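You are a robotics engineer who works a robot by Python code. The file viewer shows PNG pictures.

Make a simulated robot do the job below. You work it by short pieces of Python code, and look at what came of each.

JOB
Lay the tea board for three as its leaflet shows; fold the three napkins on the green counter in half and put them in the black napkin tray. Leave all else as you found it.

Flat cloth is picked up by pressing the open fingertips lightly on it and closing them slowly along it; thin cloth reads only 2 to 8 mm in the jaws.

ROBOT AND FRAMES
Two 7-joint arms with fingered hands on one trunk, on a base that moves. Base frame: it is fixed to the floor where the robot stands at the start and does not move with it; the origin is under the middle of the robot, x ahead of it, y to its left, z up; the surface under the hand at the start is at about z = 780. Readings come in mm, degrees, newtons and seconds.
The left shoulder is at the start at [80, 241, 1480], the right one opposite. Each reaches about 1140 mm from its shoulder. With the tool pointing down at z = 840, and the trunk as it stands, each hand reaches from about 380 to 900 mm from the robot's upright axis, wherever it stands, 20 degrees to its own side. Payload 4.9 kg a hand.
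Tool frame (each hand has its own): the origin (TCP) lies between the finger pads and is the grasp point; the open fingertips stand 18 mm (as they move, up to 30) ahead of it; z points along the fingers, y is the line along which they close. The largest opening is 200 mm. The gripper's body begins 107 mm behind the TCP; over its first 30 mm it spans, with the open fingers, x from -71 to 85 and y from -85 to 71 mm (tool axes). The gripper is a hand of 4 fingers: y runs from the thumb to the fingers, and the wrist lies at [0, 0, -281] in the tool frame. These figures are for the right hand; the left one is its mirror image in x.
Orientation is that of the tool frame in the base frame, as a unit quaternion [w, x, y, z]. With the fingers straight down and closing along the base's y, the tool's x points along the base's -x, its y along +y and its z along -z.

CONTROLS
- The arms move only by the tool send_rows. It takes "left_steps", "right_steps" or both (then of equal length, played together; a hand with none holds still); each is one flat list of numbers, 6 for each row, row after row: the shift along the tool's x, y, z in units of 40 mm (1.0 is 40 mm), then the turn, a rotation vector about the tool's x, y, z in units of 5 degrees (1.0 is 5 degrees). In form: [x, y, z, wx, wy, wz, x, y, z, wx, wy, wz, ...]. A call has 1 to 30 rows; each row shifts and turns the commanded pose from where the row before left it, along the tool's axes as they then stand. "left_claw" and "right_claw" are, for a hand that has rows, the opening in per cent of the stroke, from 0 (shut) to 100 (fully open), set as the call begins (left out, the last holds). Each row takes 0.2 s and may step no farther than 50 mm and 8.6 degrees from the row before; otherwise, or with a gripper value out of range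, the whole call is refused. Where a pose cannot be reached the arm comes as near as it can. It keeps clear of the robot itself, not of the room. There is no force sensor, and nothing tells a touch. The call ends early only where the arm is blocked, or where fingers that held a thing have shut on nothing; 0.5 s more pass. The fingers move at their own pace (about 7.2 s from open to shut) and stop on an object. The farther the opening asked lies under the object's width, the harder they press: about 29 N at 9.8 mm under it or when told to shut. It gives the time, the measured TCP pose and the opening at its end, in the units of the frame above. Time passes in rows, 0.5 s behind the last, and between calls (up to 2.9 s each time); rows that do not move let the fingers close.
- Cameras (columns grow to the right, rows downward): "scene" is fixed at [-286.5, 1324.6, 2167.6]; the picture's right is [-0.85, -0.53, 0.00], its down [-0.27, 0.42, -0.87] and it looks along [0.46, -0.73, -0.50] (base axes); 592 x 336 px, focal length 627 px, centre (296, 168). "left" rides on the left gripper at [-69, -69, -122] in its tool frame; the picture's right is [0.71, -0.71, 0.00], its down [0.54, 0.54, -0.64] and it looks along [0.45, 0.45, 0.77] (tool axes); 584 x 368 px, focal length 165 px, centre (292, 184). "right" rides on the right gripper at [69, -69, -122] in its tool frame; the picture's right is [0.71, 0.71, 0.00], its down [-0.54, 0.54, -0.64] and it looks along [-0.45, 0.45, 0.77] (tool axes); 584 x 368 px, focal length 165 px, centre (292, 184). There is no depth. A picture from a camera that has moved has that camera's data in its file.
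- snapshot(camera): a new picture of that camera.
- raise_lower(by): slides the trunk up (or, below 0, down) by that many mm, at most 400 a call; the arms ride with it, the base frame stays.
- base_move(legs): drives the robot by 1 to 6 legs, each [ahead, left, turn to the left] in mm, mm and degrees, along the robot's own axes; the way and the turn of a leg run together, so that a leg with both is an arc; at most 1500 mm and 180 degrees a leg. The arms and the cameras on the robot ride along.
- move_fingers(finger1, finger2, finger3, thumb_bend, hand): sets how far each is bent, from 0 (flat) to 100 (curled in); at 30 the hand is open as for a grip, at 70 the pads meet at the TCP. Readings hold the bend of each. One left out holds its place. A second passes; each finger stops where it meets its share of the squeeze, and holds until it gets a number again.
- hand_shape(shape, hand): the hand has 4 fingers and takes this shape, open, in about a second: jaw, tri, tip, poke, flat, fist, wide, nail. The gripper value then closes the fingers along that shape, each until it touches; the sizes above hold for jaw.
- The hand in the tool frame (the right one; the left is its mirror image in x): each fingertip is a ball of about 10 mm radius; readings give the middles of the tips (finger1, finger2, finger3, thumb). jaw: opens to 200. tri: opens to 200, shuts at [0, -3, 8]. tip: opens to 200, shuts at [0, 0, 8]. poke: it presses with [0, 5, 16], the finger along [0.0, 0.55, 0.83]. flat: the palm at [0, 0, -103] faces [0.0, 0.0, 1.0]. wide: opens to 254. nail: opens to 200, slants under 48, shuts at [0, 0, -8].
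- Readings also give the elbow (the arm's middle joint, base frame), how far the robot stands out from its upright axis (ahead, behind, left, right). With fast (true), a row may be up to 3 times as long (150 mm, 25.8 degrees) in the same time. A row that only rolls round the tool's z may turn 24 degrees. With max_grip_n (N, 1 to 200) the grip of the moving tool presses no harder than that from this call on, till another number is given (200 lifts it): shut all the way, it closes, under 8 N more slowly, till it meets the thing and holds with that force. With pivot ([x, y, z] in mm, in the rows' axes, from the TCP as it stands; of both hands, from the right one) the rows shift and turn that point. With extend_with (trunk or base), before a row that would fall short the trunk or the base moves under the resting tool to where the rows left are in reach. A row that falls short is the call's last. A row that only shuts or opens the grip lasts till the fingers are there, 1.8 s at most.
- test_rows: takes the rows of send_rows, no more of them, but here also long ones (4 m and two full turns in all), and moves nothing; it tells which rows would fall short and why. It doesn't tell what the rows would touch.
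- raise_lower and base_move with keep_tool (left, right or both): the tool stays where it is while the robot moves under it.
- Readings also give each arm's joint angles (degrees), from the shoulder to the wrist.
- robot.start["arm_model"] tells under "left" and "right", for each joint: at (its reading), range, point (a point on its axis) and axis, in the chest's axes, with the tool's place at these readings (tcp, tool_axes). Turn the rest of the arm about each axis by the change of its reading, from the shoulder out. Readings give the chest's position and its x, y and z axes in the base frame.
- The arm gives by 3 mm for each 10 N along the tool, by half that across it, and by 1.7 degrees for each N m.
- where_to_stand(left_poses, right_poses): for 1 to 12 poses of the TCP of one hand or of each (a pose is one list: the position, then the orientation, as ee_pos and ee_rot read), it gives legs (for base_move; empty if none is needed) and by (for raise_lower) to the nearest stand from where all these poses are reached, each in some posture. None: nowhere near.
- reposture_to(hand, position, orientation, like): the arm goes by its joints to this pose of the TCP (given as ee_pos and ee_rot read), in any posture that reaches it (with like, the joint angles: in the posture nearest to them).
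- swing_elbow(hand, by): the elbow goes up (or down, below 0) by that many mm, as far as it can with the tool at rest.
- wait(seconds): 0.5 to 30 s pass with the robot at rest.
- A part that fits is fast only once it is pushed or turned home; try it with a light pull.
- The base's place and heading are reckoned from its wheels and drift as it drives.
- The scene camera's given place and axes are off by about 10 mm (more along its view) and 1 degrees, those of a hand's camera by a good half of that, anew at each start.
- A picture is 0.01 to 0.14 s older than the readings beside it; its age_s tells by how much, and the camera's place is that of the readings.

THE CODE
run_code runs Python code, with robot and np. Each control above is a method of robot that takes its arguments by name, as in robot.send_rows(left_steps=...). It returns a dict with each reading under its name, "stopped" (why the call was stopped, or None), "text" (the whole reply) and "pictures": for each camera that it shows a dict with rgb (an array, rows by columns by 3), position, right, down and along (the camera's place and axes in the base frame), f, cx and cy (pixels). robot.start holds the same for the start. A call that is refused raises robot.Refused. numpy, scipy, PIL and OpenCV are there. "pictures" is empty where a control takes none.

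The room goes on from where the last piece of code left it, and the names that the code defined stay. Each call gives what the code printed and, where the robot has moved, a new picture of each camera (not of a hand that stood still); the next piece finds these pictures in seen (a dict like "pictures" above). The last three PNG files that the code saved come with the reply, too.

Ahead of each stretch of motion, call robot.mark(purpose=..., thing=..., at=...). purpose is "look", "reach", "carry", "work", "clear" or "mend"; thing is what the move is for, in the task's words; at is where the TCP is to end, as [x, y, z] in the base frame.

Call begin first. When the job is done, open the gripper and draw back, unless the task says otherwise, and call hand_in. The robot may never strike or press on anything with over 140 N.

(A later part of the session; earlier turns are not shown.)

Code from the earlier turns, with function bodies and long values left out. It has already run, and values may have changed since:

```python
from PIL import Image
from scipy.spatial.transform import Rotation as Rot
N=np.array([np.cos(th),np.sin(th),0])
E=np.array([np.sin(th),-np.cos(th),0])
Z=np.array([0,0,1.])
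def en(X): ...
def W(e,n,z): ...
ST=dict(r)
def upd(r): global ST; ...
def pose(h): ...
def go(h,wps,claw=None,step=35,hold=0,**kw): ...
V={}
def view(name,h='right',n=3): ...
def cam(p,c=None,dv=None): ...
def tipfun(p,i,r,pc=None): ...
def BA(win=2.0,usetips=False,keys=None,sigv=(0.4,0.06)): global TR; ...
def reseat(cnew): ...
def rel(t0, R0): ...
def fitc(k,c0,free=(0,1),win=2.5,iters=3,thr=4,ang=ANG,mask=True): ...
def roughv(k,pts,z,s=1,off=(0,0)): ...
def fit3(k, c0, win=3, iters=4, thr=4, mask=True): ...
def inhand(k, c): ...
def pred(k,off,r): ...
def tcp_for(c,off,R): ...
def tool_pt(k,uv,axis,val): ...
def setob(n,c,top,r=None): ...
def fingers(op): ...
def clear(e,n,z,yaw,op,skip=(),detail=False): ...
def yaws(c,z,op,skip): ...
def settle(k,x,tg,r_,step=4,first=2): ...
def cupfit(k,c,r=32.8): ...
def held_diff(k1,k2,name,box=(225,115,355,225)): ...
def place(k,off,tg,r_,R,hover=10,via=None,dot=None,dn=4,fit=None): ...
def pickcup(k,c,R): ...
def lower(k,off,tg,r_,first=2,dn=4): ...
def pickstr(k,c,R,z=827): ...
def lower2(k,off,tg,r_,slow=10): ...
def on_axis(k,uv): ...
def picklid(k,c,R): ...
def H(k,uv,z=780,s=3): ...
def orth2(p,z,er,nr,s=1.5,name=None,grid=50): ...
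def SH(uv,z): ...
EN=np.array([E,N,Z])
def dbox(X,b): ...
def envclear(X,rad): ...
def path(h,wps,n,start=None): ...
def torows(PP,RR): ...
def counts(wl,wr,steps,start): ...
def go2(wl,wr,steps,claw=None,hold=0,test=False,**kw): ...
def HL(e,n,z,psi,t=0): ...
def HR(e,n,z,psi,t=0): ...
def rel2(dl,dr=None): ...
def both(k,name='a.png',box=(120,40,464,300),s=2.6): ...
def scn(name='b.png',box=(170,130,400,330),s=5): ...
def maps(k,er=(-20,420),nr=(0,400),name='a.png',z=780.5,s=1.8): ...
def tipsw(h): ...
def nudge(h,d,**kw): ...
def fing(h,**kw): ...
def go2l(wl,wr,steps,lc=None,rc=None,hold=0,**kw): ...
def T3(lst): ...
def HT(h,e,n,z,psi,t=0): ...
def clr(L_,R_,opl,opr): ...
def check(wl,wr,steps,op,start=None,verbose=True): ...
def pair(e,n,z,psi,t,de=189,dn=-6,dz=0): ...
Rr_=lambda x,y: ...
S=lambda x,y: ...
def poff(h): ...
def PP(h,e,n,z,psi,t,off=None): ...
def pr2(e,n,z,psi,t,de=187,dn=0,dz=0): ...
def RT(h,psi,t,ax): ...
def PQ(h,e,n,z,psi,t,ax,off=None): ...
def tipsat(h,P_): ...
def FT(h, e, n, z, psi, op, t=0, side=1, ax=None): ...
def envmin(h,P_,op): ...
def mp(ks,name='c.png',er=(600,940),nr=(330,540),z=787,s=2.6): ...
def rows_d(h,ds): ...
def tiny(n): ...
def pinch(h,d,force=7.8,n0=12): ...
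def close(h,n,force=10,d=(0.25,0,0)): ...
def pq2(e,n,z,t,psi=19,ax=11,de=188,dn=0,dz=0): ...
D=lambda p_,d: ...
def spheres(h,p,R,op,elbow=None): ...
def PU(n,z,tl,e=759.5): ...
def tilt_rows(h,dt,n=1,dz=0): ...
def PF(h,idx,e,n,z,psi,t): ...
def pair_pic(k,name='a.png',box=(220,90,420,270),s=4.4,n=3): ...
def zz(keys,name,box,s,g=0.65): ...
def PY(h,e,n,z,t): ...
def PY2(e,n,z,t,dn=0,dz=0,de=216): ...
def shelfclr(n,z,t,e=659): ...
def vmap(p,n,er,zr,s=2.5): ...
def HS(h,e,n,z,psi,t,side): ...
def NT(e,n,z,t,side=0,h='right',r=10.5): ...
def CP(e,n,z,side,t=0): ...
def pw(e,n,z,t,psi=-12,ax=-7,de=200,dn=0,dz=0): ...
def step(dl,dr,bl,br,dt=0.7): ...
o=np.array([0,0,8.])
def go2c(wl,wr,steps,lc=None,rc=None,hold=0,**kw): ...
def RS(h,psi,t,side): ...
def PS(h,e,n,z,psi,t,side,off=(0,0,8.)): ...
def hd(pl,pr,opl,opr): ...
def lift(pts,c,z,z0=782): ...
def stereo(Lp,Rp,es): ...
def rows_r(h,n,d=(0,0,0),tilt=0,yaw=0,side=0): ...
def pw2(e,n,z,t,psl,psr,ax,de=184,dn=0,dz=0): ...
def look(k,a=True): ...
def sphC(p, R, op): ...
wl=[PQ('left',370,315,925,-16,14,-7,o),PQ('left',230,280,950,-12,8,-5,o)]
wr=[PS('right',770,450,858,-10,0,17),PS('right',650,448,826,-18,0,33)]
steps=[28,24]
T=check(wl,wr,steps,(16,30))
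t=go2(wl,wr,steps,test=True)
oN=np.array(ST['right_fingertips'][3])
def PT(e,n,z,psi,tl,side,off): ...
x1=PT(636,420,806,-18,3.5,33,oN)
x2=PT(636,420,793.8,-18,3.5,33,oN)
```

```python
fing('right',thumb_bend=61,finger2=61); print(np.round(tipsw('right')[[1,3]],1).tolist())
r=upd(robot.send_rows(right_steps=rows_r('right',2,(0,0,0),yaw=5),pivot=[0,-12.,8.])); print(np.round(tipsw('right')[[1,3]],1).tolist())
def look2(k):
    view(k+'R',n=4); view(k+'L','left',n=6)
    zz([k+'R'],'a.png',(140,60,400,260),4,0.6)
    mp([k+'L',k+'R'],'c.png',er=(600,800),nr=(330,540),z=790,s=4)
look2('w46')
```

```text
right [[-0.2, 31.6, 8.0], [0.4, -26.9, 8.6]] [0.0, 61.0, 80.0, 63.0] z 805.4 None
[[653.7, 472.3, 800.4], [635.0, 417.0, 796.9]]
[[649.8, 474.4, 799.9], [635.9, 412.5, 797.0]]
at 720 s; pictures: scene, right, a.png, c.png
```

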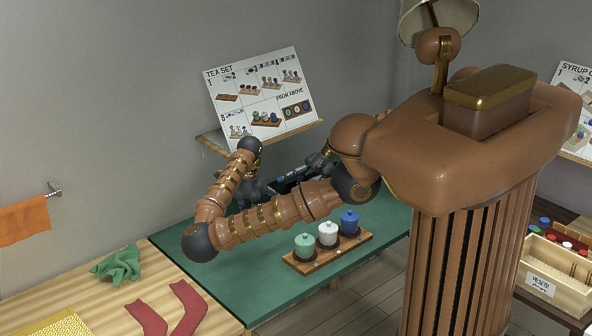

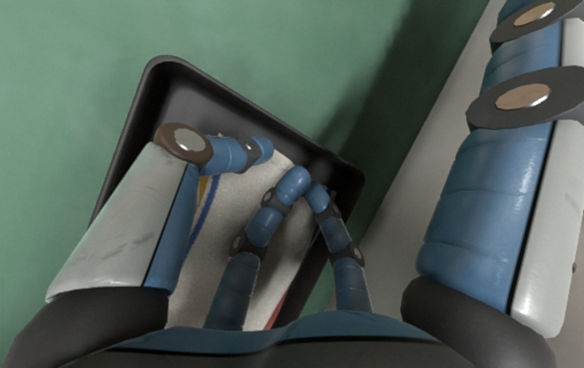

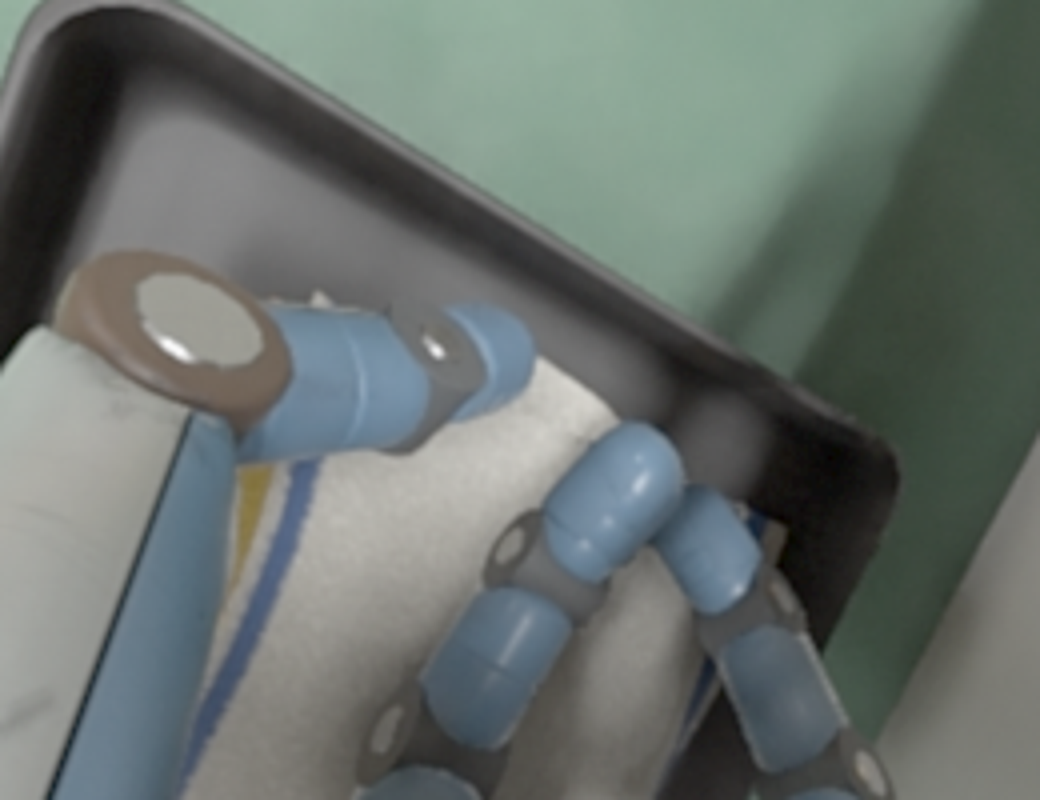

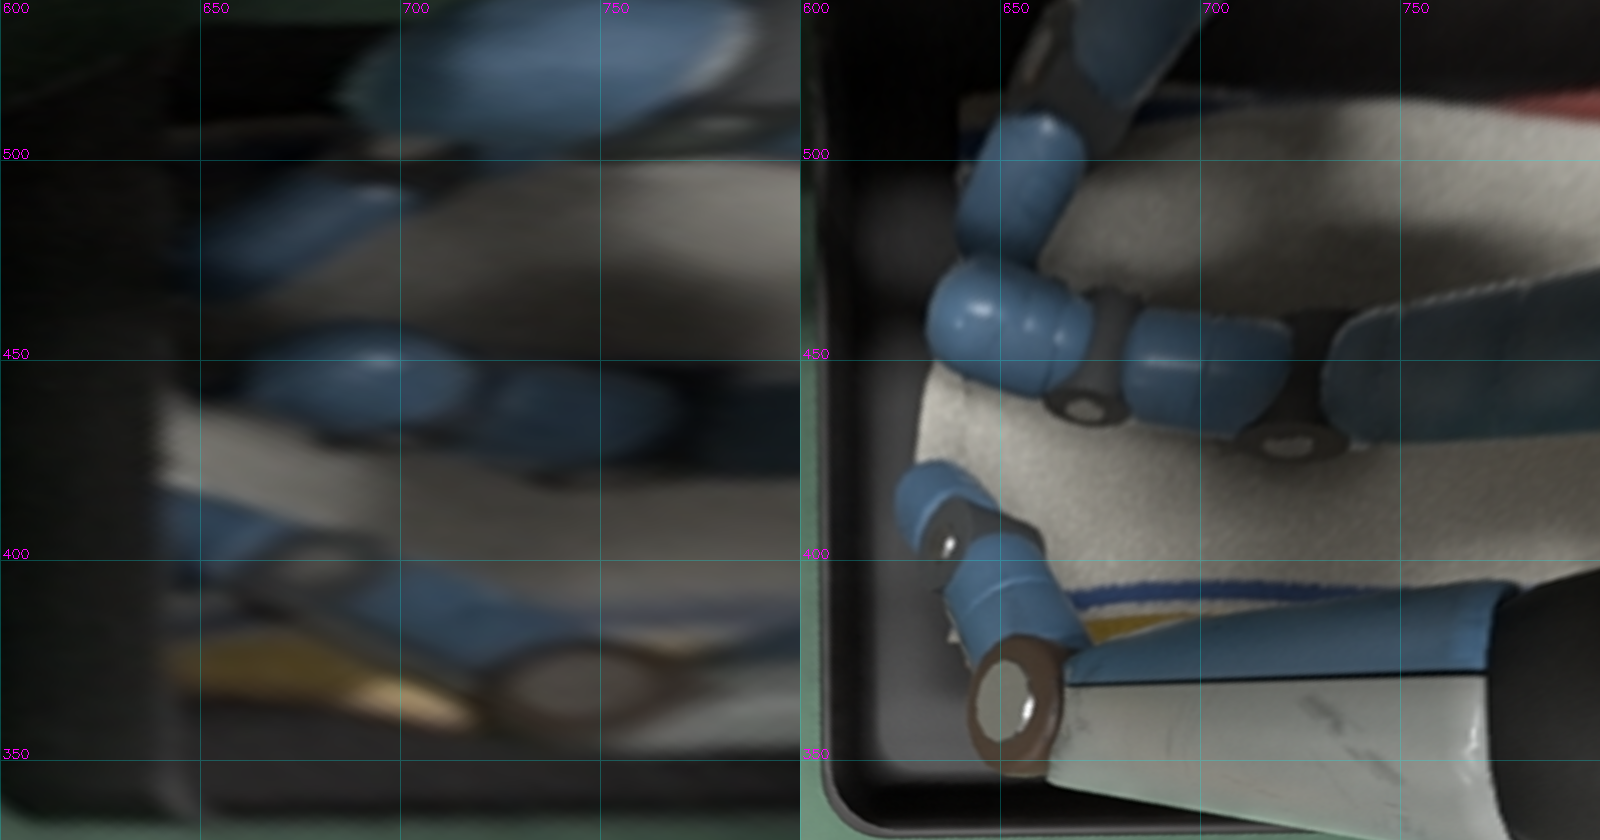

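```python
fing('right',thumb_bend=57); print(np.round(tipsw('right')[[1,3]],1).tolist())
r=upd(robot.send_rows(right_steps=rows_r('right',2,(0,0,0),yaw=3),pivot=[0,25.,8.])); print(np.round(tipsw('right')[[1,3]],1).tolist())
look2('w47')
```

```text
right [[-0.5, 32.6, 7.8], [0.2, -44.9, 10.0]] [0.0, 61.0, 80.0, 57.0] z 806.7 None
[[651.6, 474.2, 801.6], [632.4, 399.3, 796.1]]
[[651.3, 477.0, 799.5], [636.8, 398.7, 797.1]]
at 722 s; pictures: scene, a.png, c.png
```

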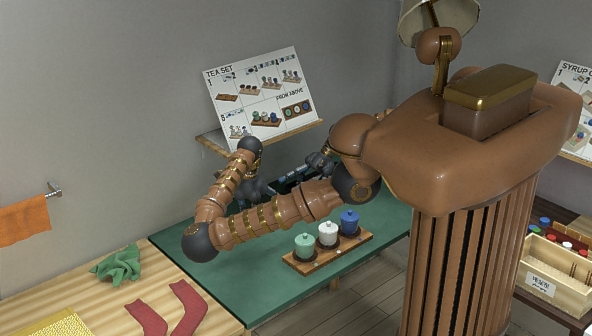

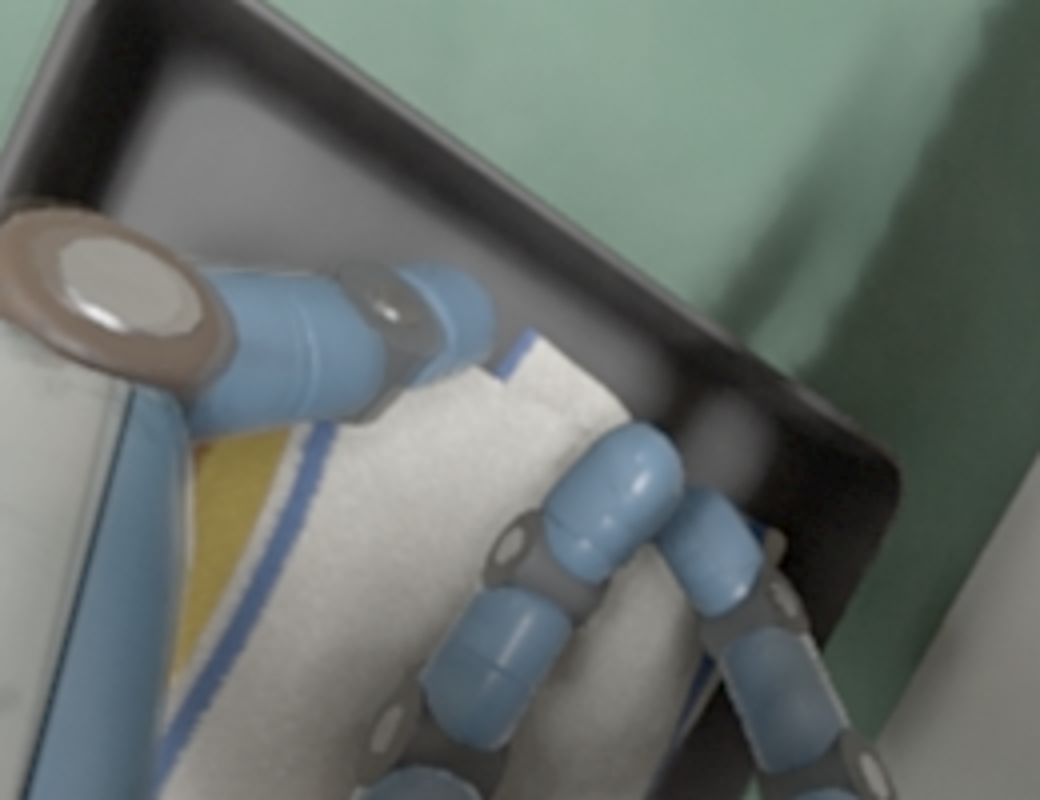

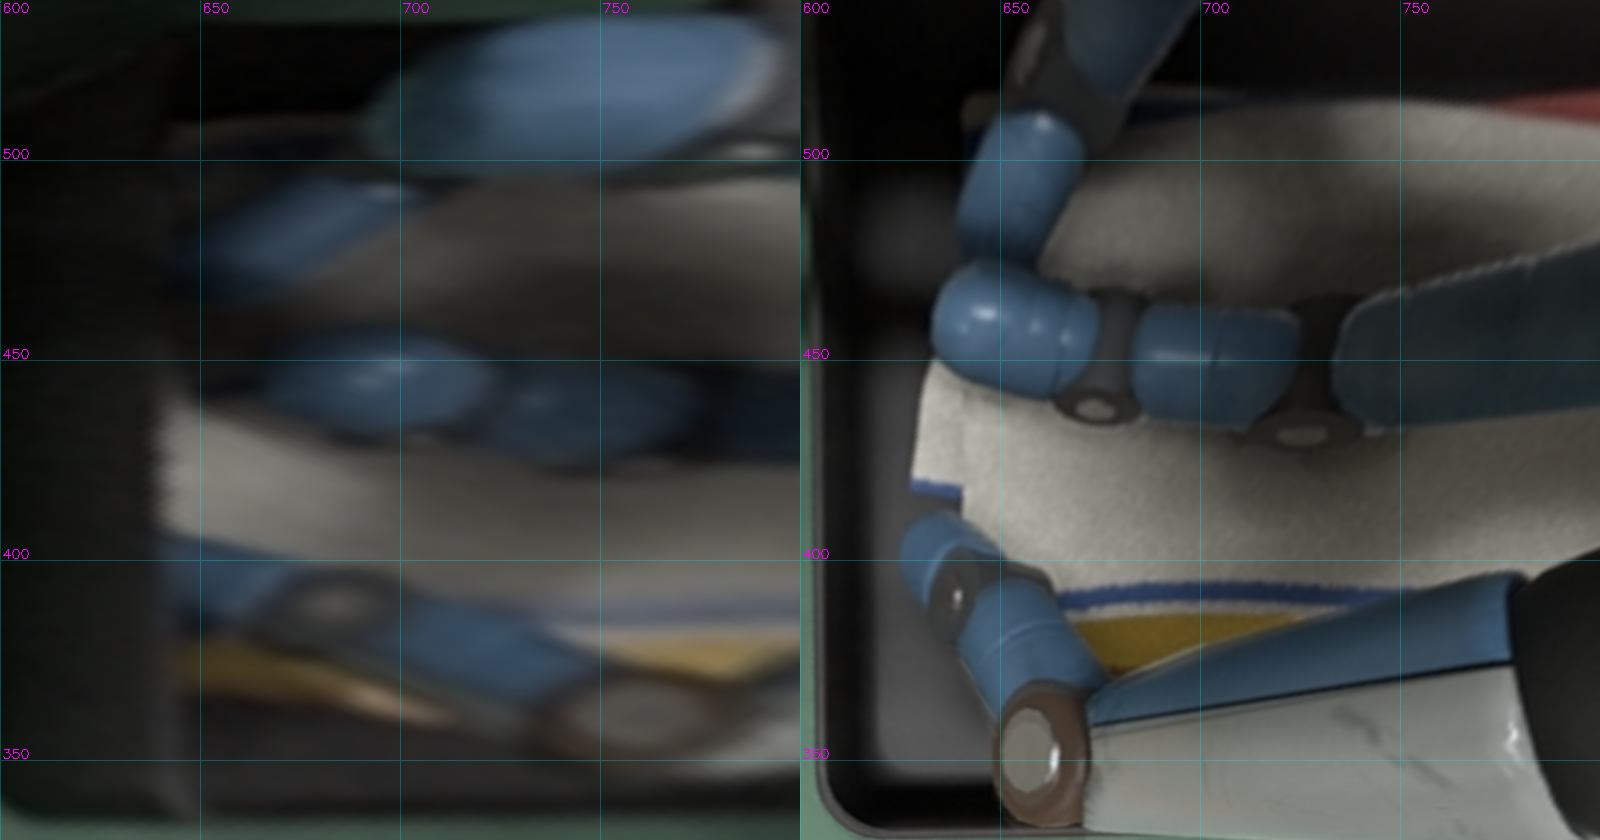

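```python
r=upd(robot.send_rows(right_steps=rows_d('right',[(0,0,6),(0,2,6)])))
r=upd(robot.move_fingers(hand='right',thumb_bend=66,finger2=62)); print(ST['right_fingertips'])
oN=np.array([0,-20,8.])
x1=PT(637.5,431,805,-21,3.5,33,oN); x2=PT(637.5,431,794,-21,3.5,33,oN)
r=go('right',[(x1[0],x1[1],5)]); print(ST['right_fingertips'],np.round(tipsw('right'),1).tolist())
look2('w48')
```

```text
[[146.4, 0.0, -12.4], [-0.2, 30.0, 8.2], [9.9, 0.5, -9.8], [0.7, -19.6, 8.5]]
right t 725.2 enz [648.9 447.2 812.6] yaw -108.6 zaxis [-0.493, 0.246, -0.835] open 134.2 q [50.1, 77.5, -114.9, 82.1, 104.4, -35.8, 40.8] stopped None
[[146.4, 0.0, -12.4], [-0.2, 30.0, 8.2], [9.9, 0.5, -9.8], [0.7, -19.6, 8.5]] [[538.9, 483.2, 903.1], [655.7, 477.1, 807.6], [646.0, 447.9, 826.2], [637.1, 431.2, 804.6]]
at 725 s; pictures: scene, right, a.png, c.png
```

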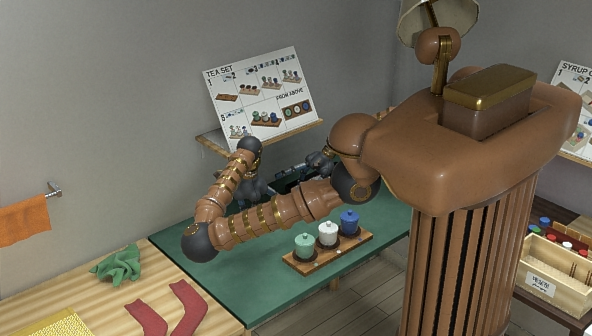

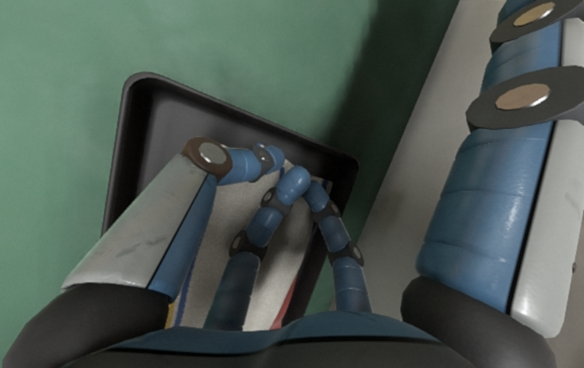

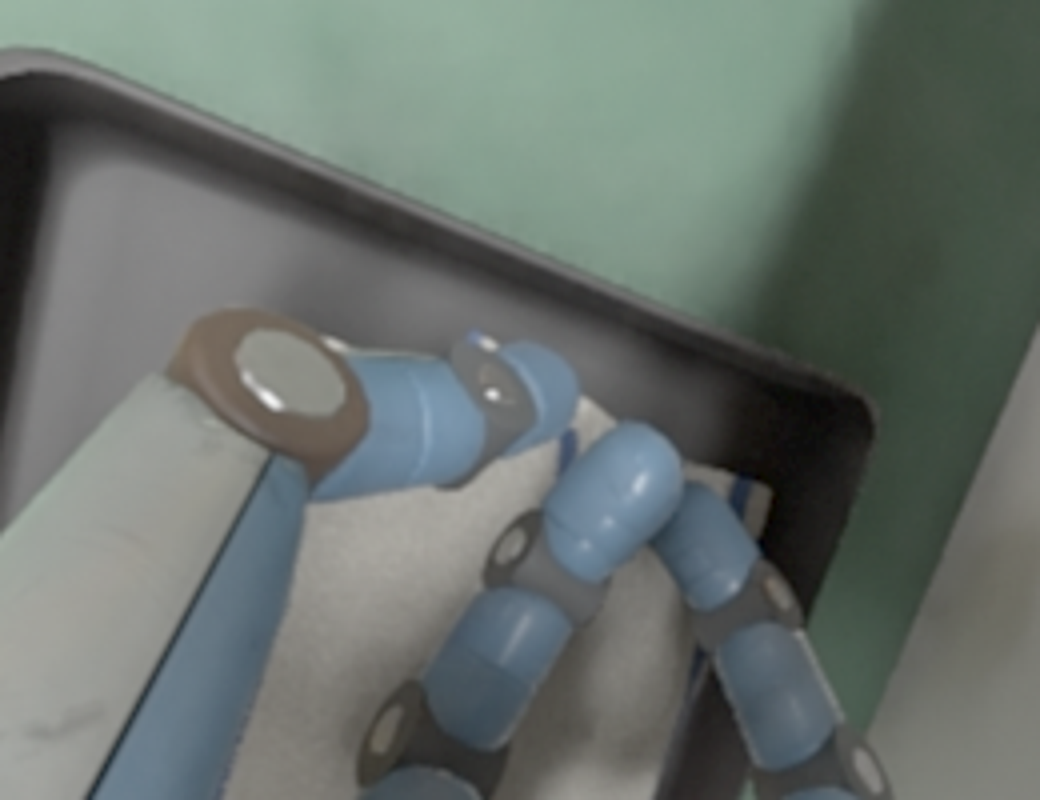

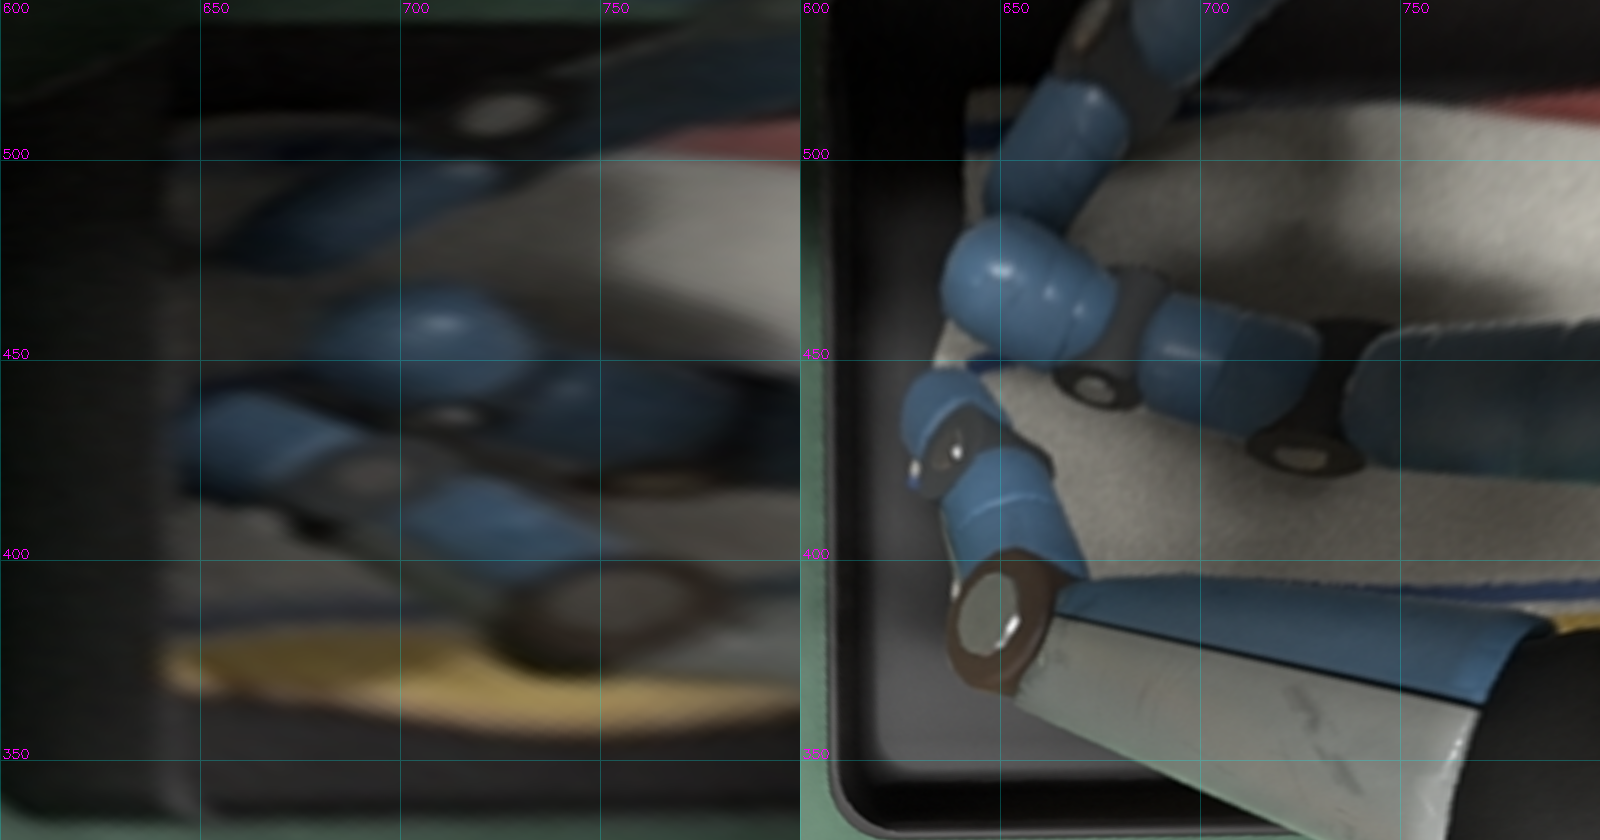

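```python
rws=rows_r('right',3,(0.5,0,-10.3),tilt=1.0)
r=upd(robot.send_rows(right_steps=rws,pivot=[0,-20.,8.])); print(np.round(tipsw('right')[[1,3]],1).tolist())
fing('right',thumb_bend=63); print(np.round(tipsw('right')[[1,3]],1).tolist())
fing('right',thumb_bend=61); print(np.round(tipsw('right')[[1,3]],1).tolist())
look2('w49')
```

```text
[[655.7, 477.2, 799.8], [637.8, 432.0, 796.6]]
right [[-0.2, 30.0, 8.2], [0.6, -20.8, 8.5]] [0.0, 62.0, 80.0, 65.0] z 804.7 None
[[655.8, 476.5, 800.0], [636.9, 429.5, 796.4]]
right [[-0.2, 30.0, 8.2], [-0.8, -26.0, 7.9]] [0.0, 62.0, 80.0, 64.0] z 805.4 None
[[655.6, 476.3, 800.6], [636.4, 423.8, 796.5]]
at 729 s; pictures: scene, right, a.png, c.png
```

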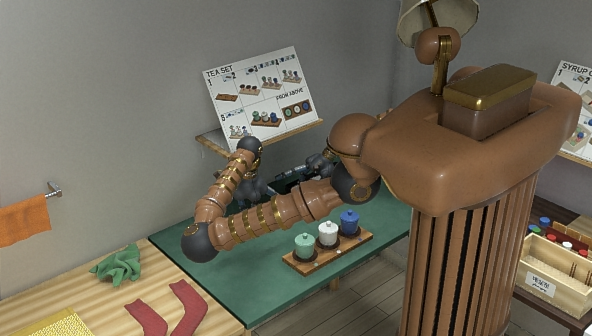

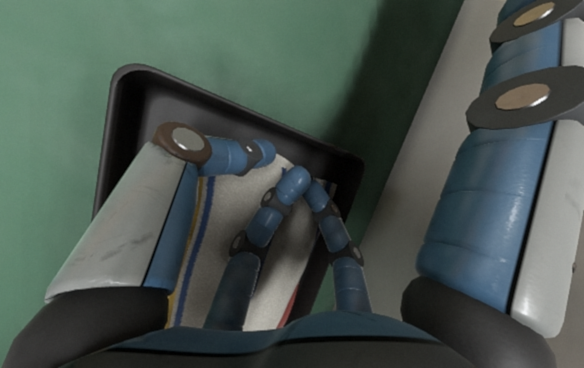

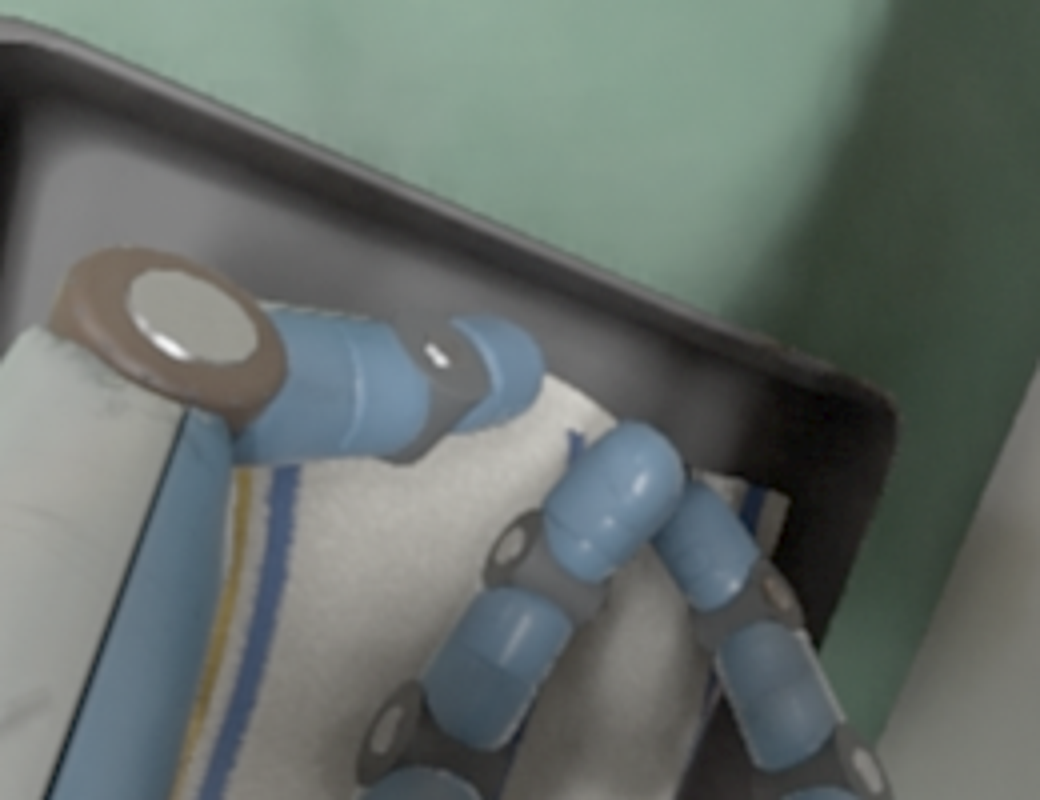

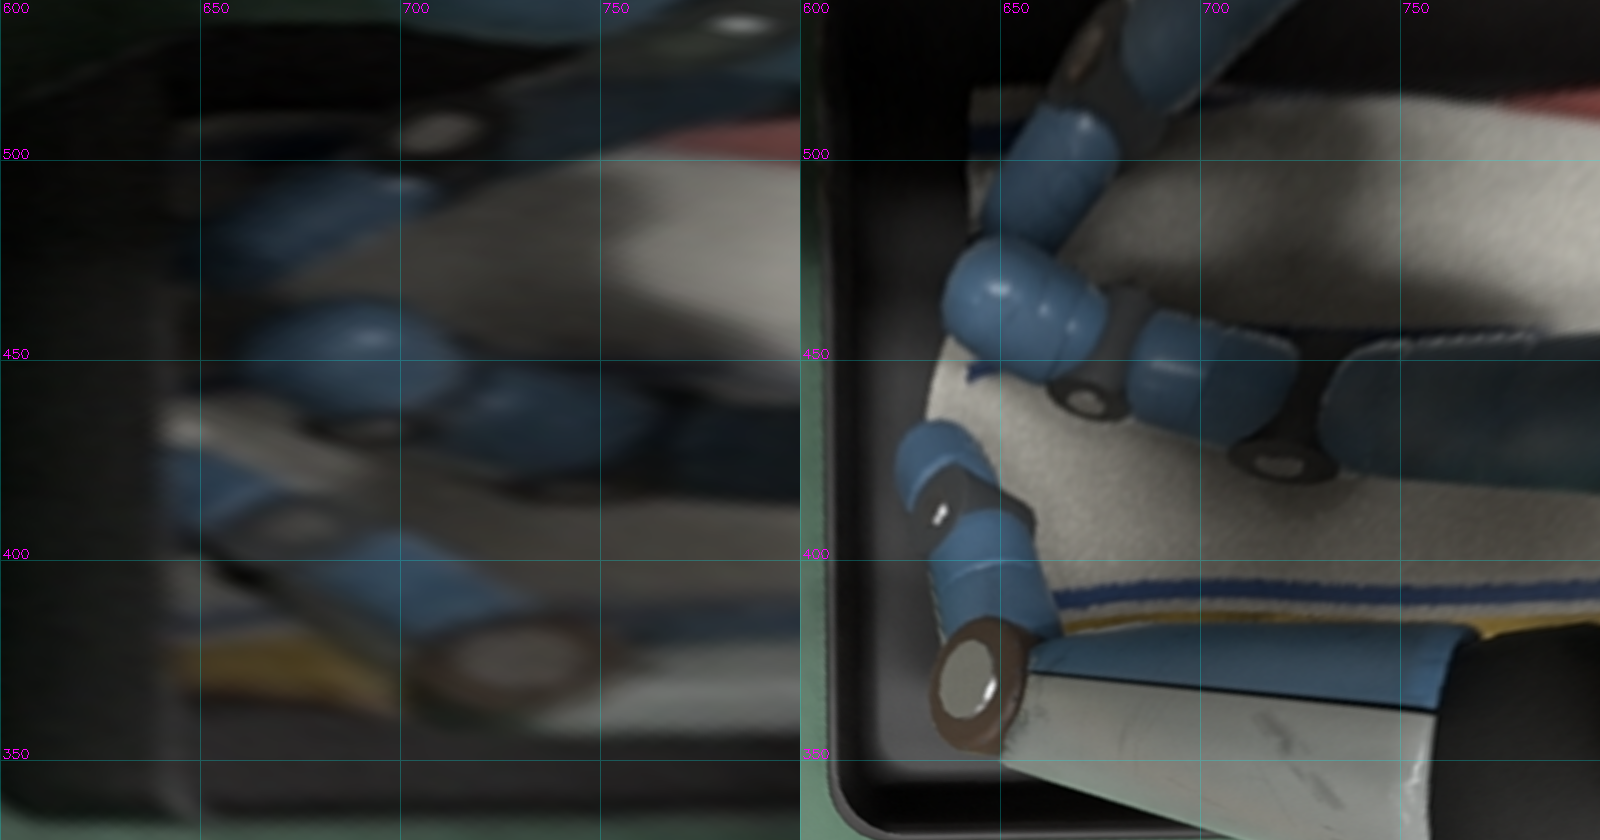

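```python
print(ST['right_fingertips'])
u=np.cos(np.radians(-20))*E+np.sin(np.radians(-20))*N
def rows_u(h,n,d=(0,0,0),tl=0,yaw=0):
    p0,R0=pose(h); y=R0[:,1]-Z*R0[2,1]; y/=np.linalg.norm(y); uu=np.cross(y,Z)
    w=R0.T@(uu*tl+Z*yaw)/5/n; s=R0.T@(np.array(d,float)@EN)/40/n
    return [float(x) for x in np.tile(np.r_[s,w],n)]
rws=rows_u('right',2,(0,0,0.3),tl=-5)+rows_u('right',5,(0,-18,0))
r=upd(robot.send_rows(right_steps=rws,pivot=[0,30.,8.])); print(np.round(tipsw('right')[[1,3]],1).tolist())
fing('right',thumb_bend=66); print(np.round(tipsw('right')[[1,3]],1).tolist())
look2('w50')
```

```text
[[146.4, 0.0, -12.4], [-0.2, 30.0, 8.2], [9.9, 0.5, -9.8], [-0.8, -26.0, 7.9]]
[[655.7, 460.2, 800.4], [634.4, 401.5, 800.1]]
right [[0.9, 30.5, 7.7], [-0.1, -20.1, 7.7]] [0.0, 62.0, 80.0, 66.0] z 806.5 None
[[655.5, 460.2, 800.3], [638.3, 412.7, 800.2]]
at 732 s; pictures: scene, right, a.png, c.png
```

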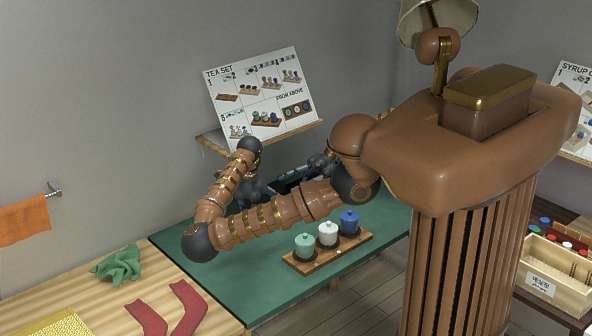

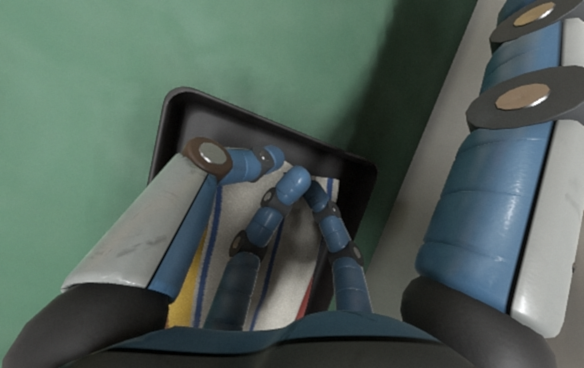

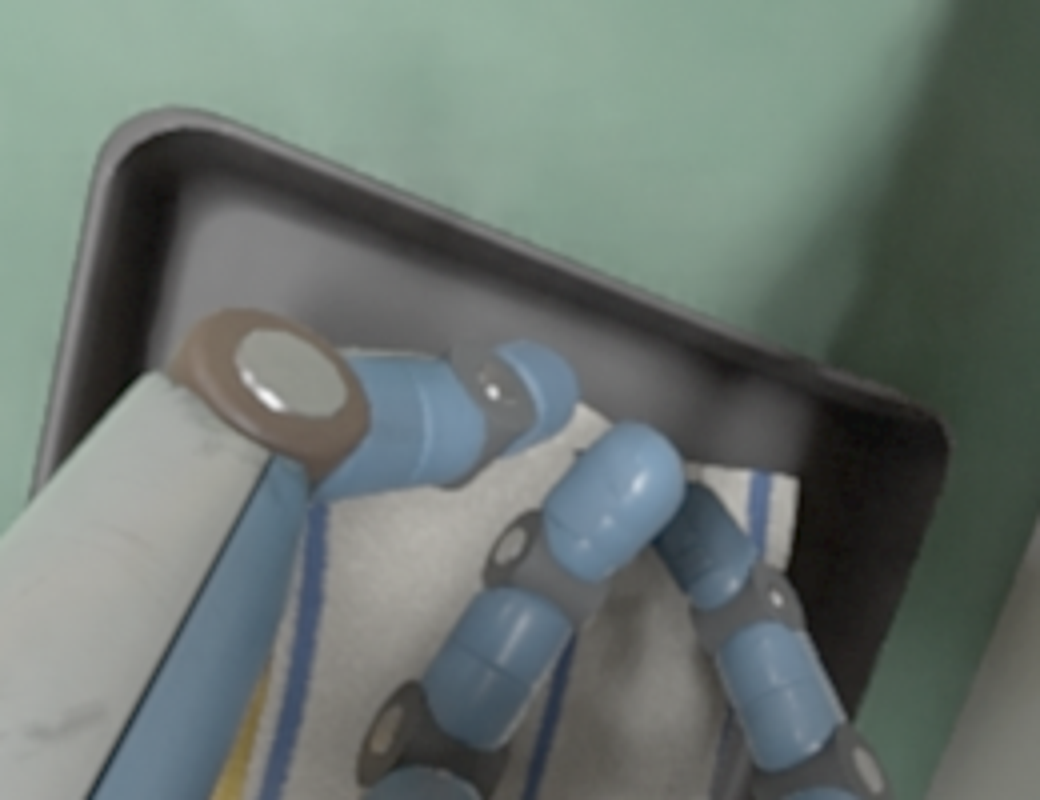

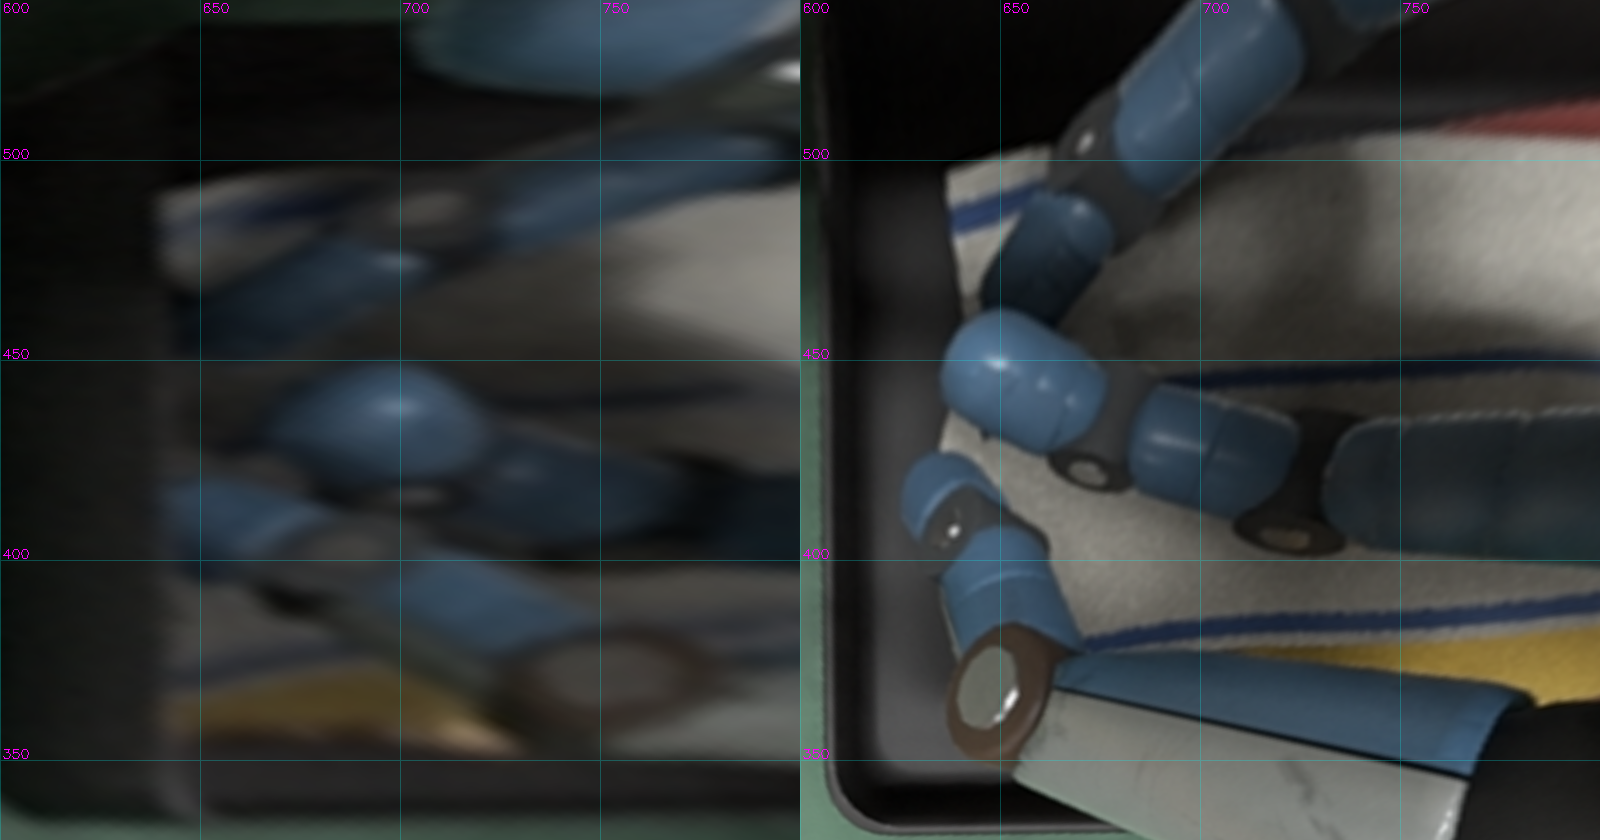

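```python
r=upd(robot.send_rows(right_steps=rows_u('right',1,(0,0,0.5),yaw=4)+rows_u('right',3,(0,0,0.5),tl=6.4),pivot=[0,30.,8.])); print(np.round(tipsw('right')[[1,3]],1).tolist())
for b in(60,58):
    fing('right',finger2=b); print(np.round(tipsw('right')[[1,3]],1).tolist())
look2('w51')
```

```text
[[655.8, 458.8, 801.6], [641.8, 411.7, 796.9]]
right [[0.1, 35.1, 7.7], [-0.2, -19.8, 8.7]] [0.0, 60.0, 80.0, 67.0] z 806.2 None
[[658.0, 463.7, 803.3], [642.1, 411.6, 796.9]]
right [[-0.2, 41.6, 7.4], [0.4, -15.7, 8.5]] [0.0, 57.0, 80.0, 67.0] z 805.0 None
[[659.6, 470.4, 802.9], [642.2, 416.2, 796.6]]
at 736 s; pictures: scene, right, a.png, c.png
```

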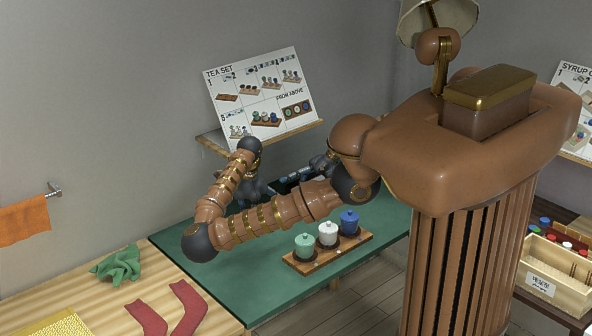

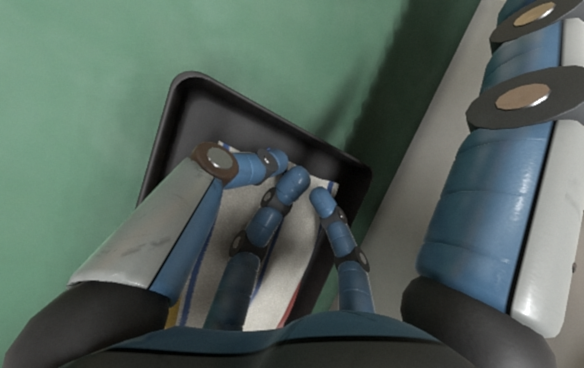

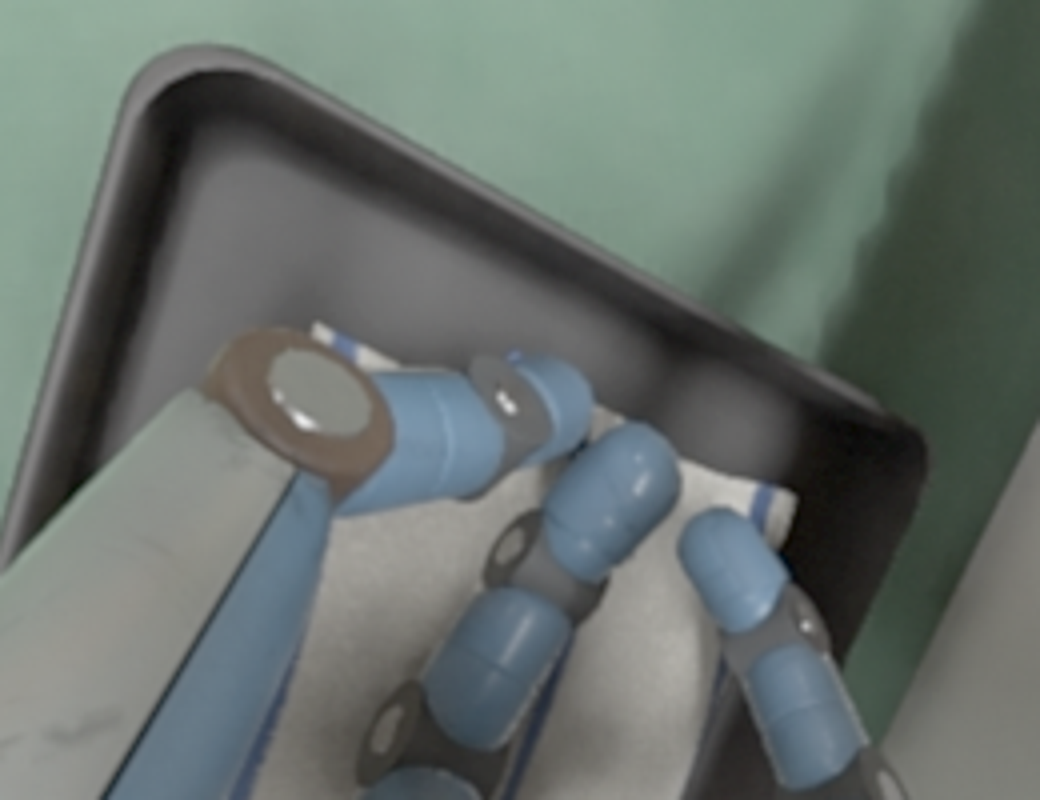

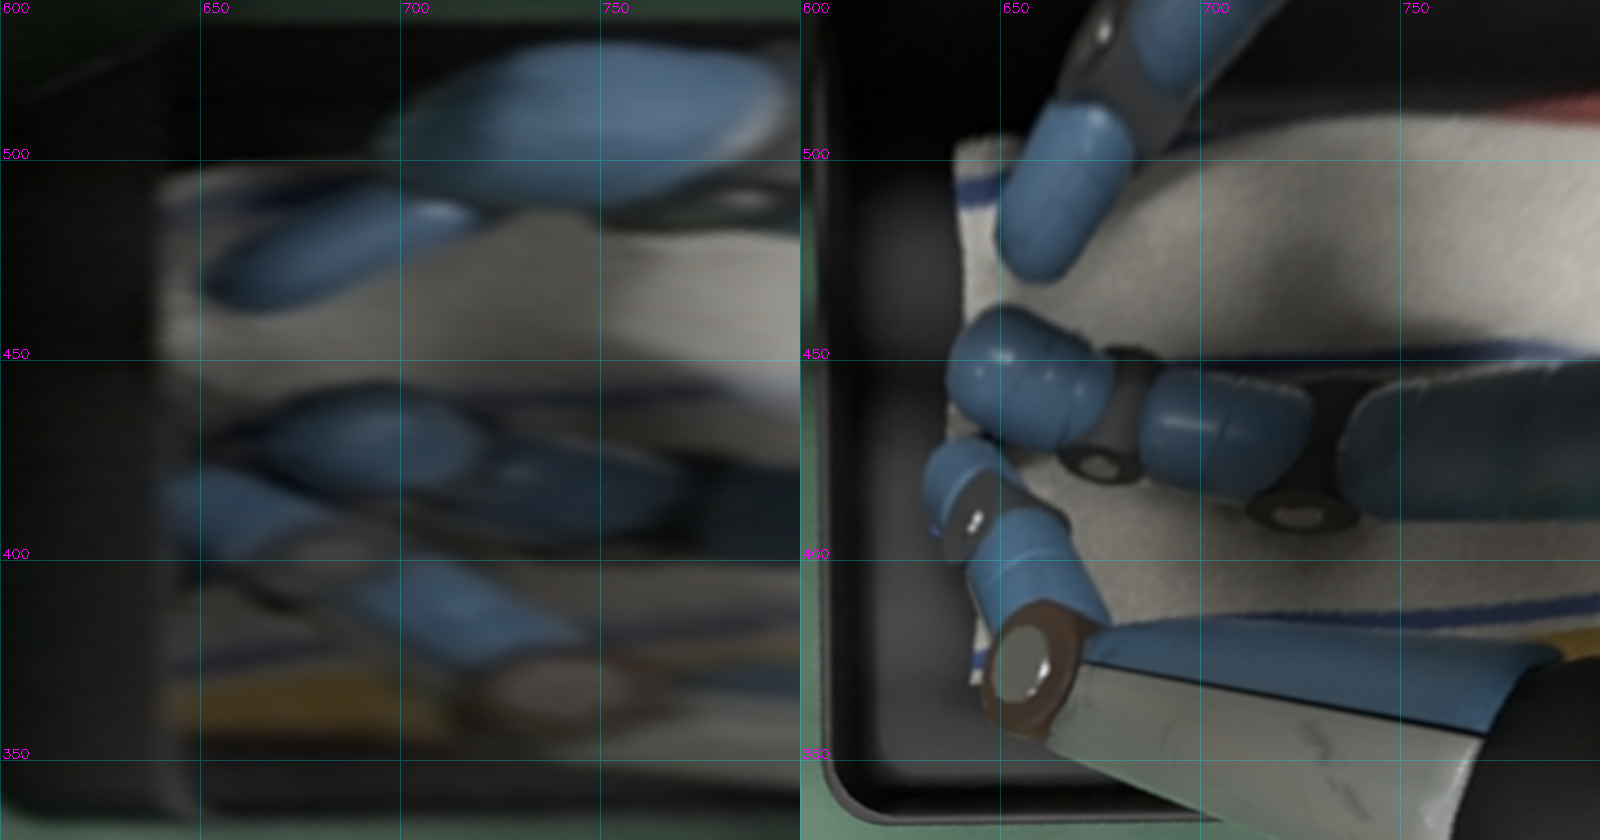

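```python
fing('right',finger2=62,thumb_bend=67); print(np.round(tipsw('right')[[1,3]],1).tolist())
def setfar(zt):
    tw=tipsw('right'); L=np.linalg.norm(tw[1]-tw[3]); dz=zt-tw[1][2]
    if abs(dz)>0.3:
        upd(robot.send_rows(right_steps=rows_u('right',1,(0,0,0),tl=np.degrees(dz/L)),pivot=[float(x) for x in ST['right_fingertips'][3]]))
    print('far',np.round(tipsw('right')[[1,3]],1).tolist())
setfar(800.3)
fing('right',finger2=59,thumb_bend=67); print(np.round(tipsw('right')[[1,3]],1).tolist())
look2('w52')
```

```text
right [[0.3, 31.0, 7.7], [0.4, -15.7, 8.5]] [0.0, 62.0, 80.0, 67.0] z 804.7 None
[[655.9, 460.4, 801.5], [642.1, 416.1, 796.3]]
far [[656.0, 460.4, 801.2], [641.8, 414.3, 796.4]]
right [[1.1, 37.1, 8.2], [0.1, -13.2, 8.9]] [0.0, 59.0, 80.0, 69.0] z 804.8 None
[[656.3, 466.1, 801.5], [642.4, 418.1, 796.4]]
at 739 s; pictures: scene, a.png, c.png
```

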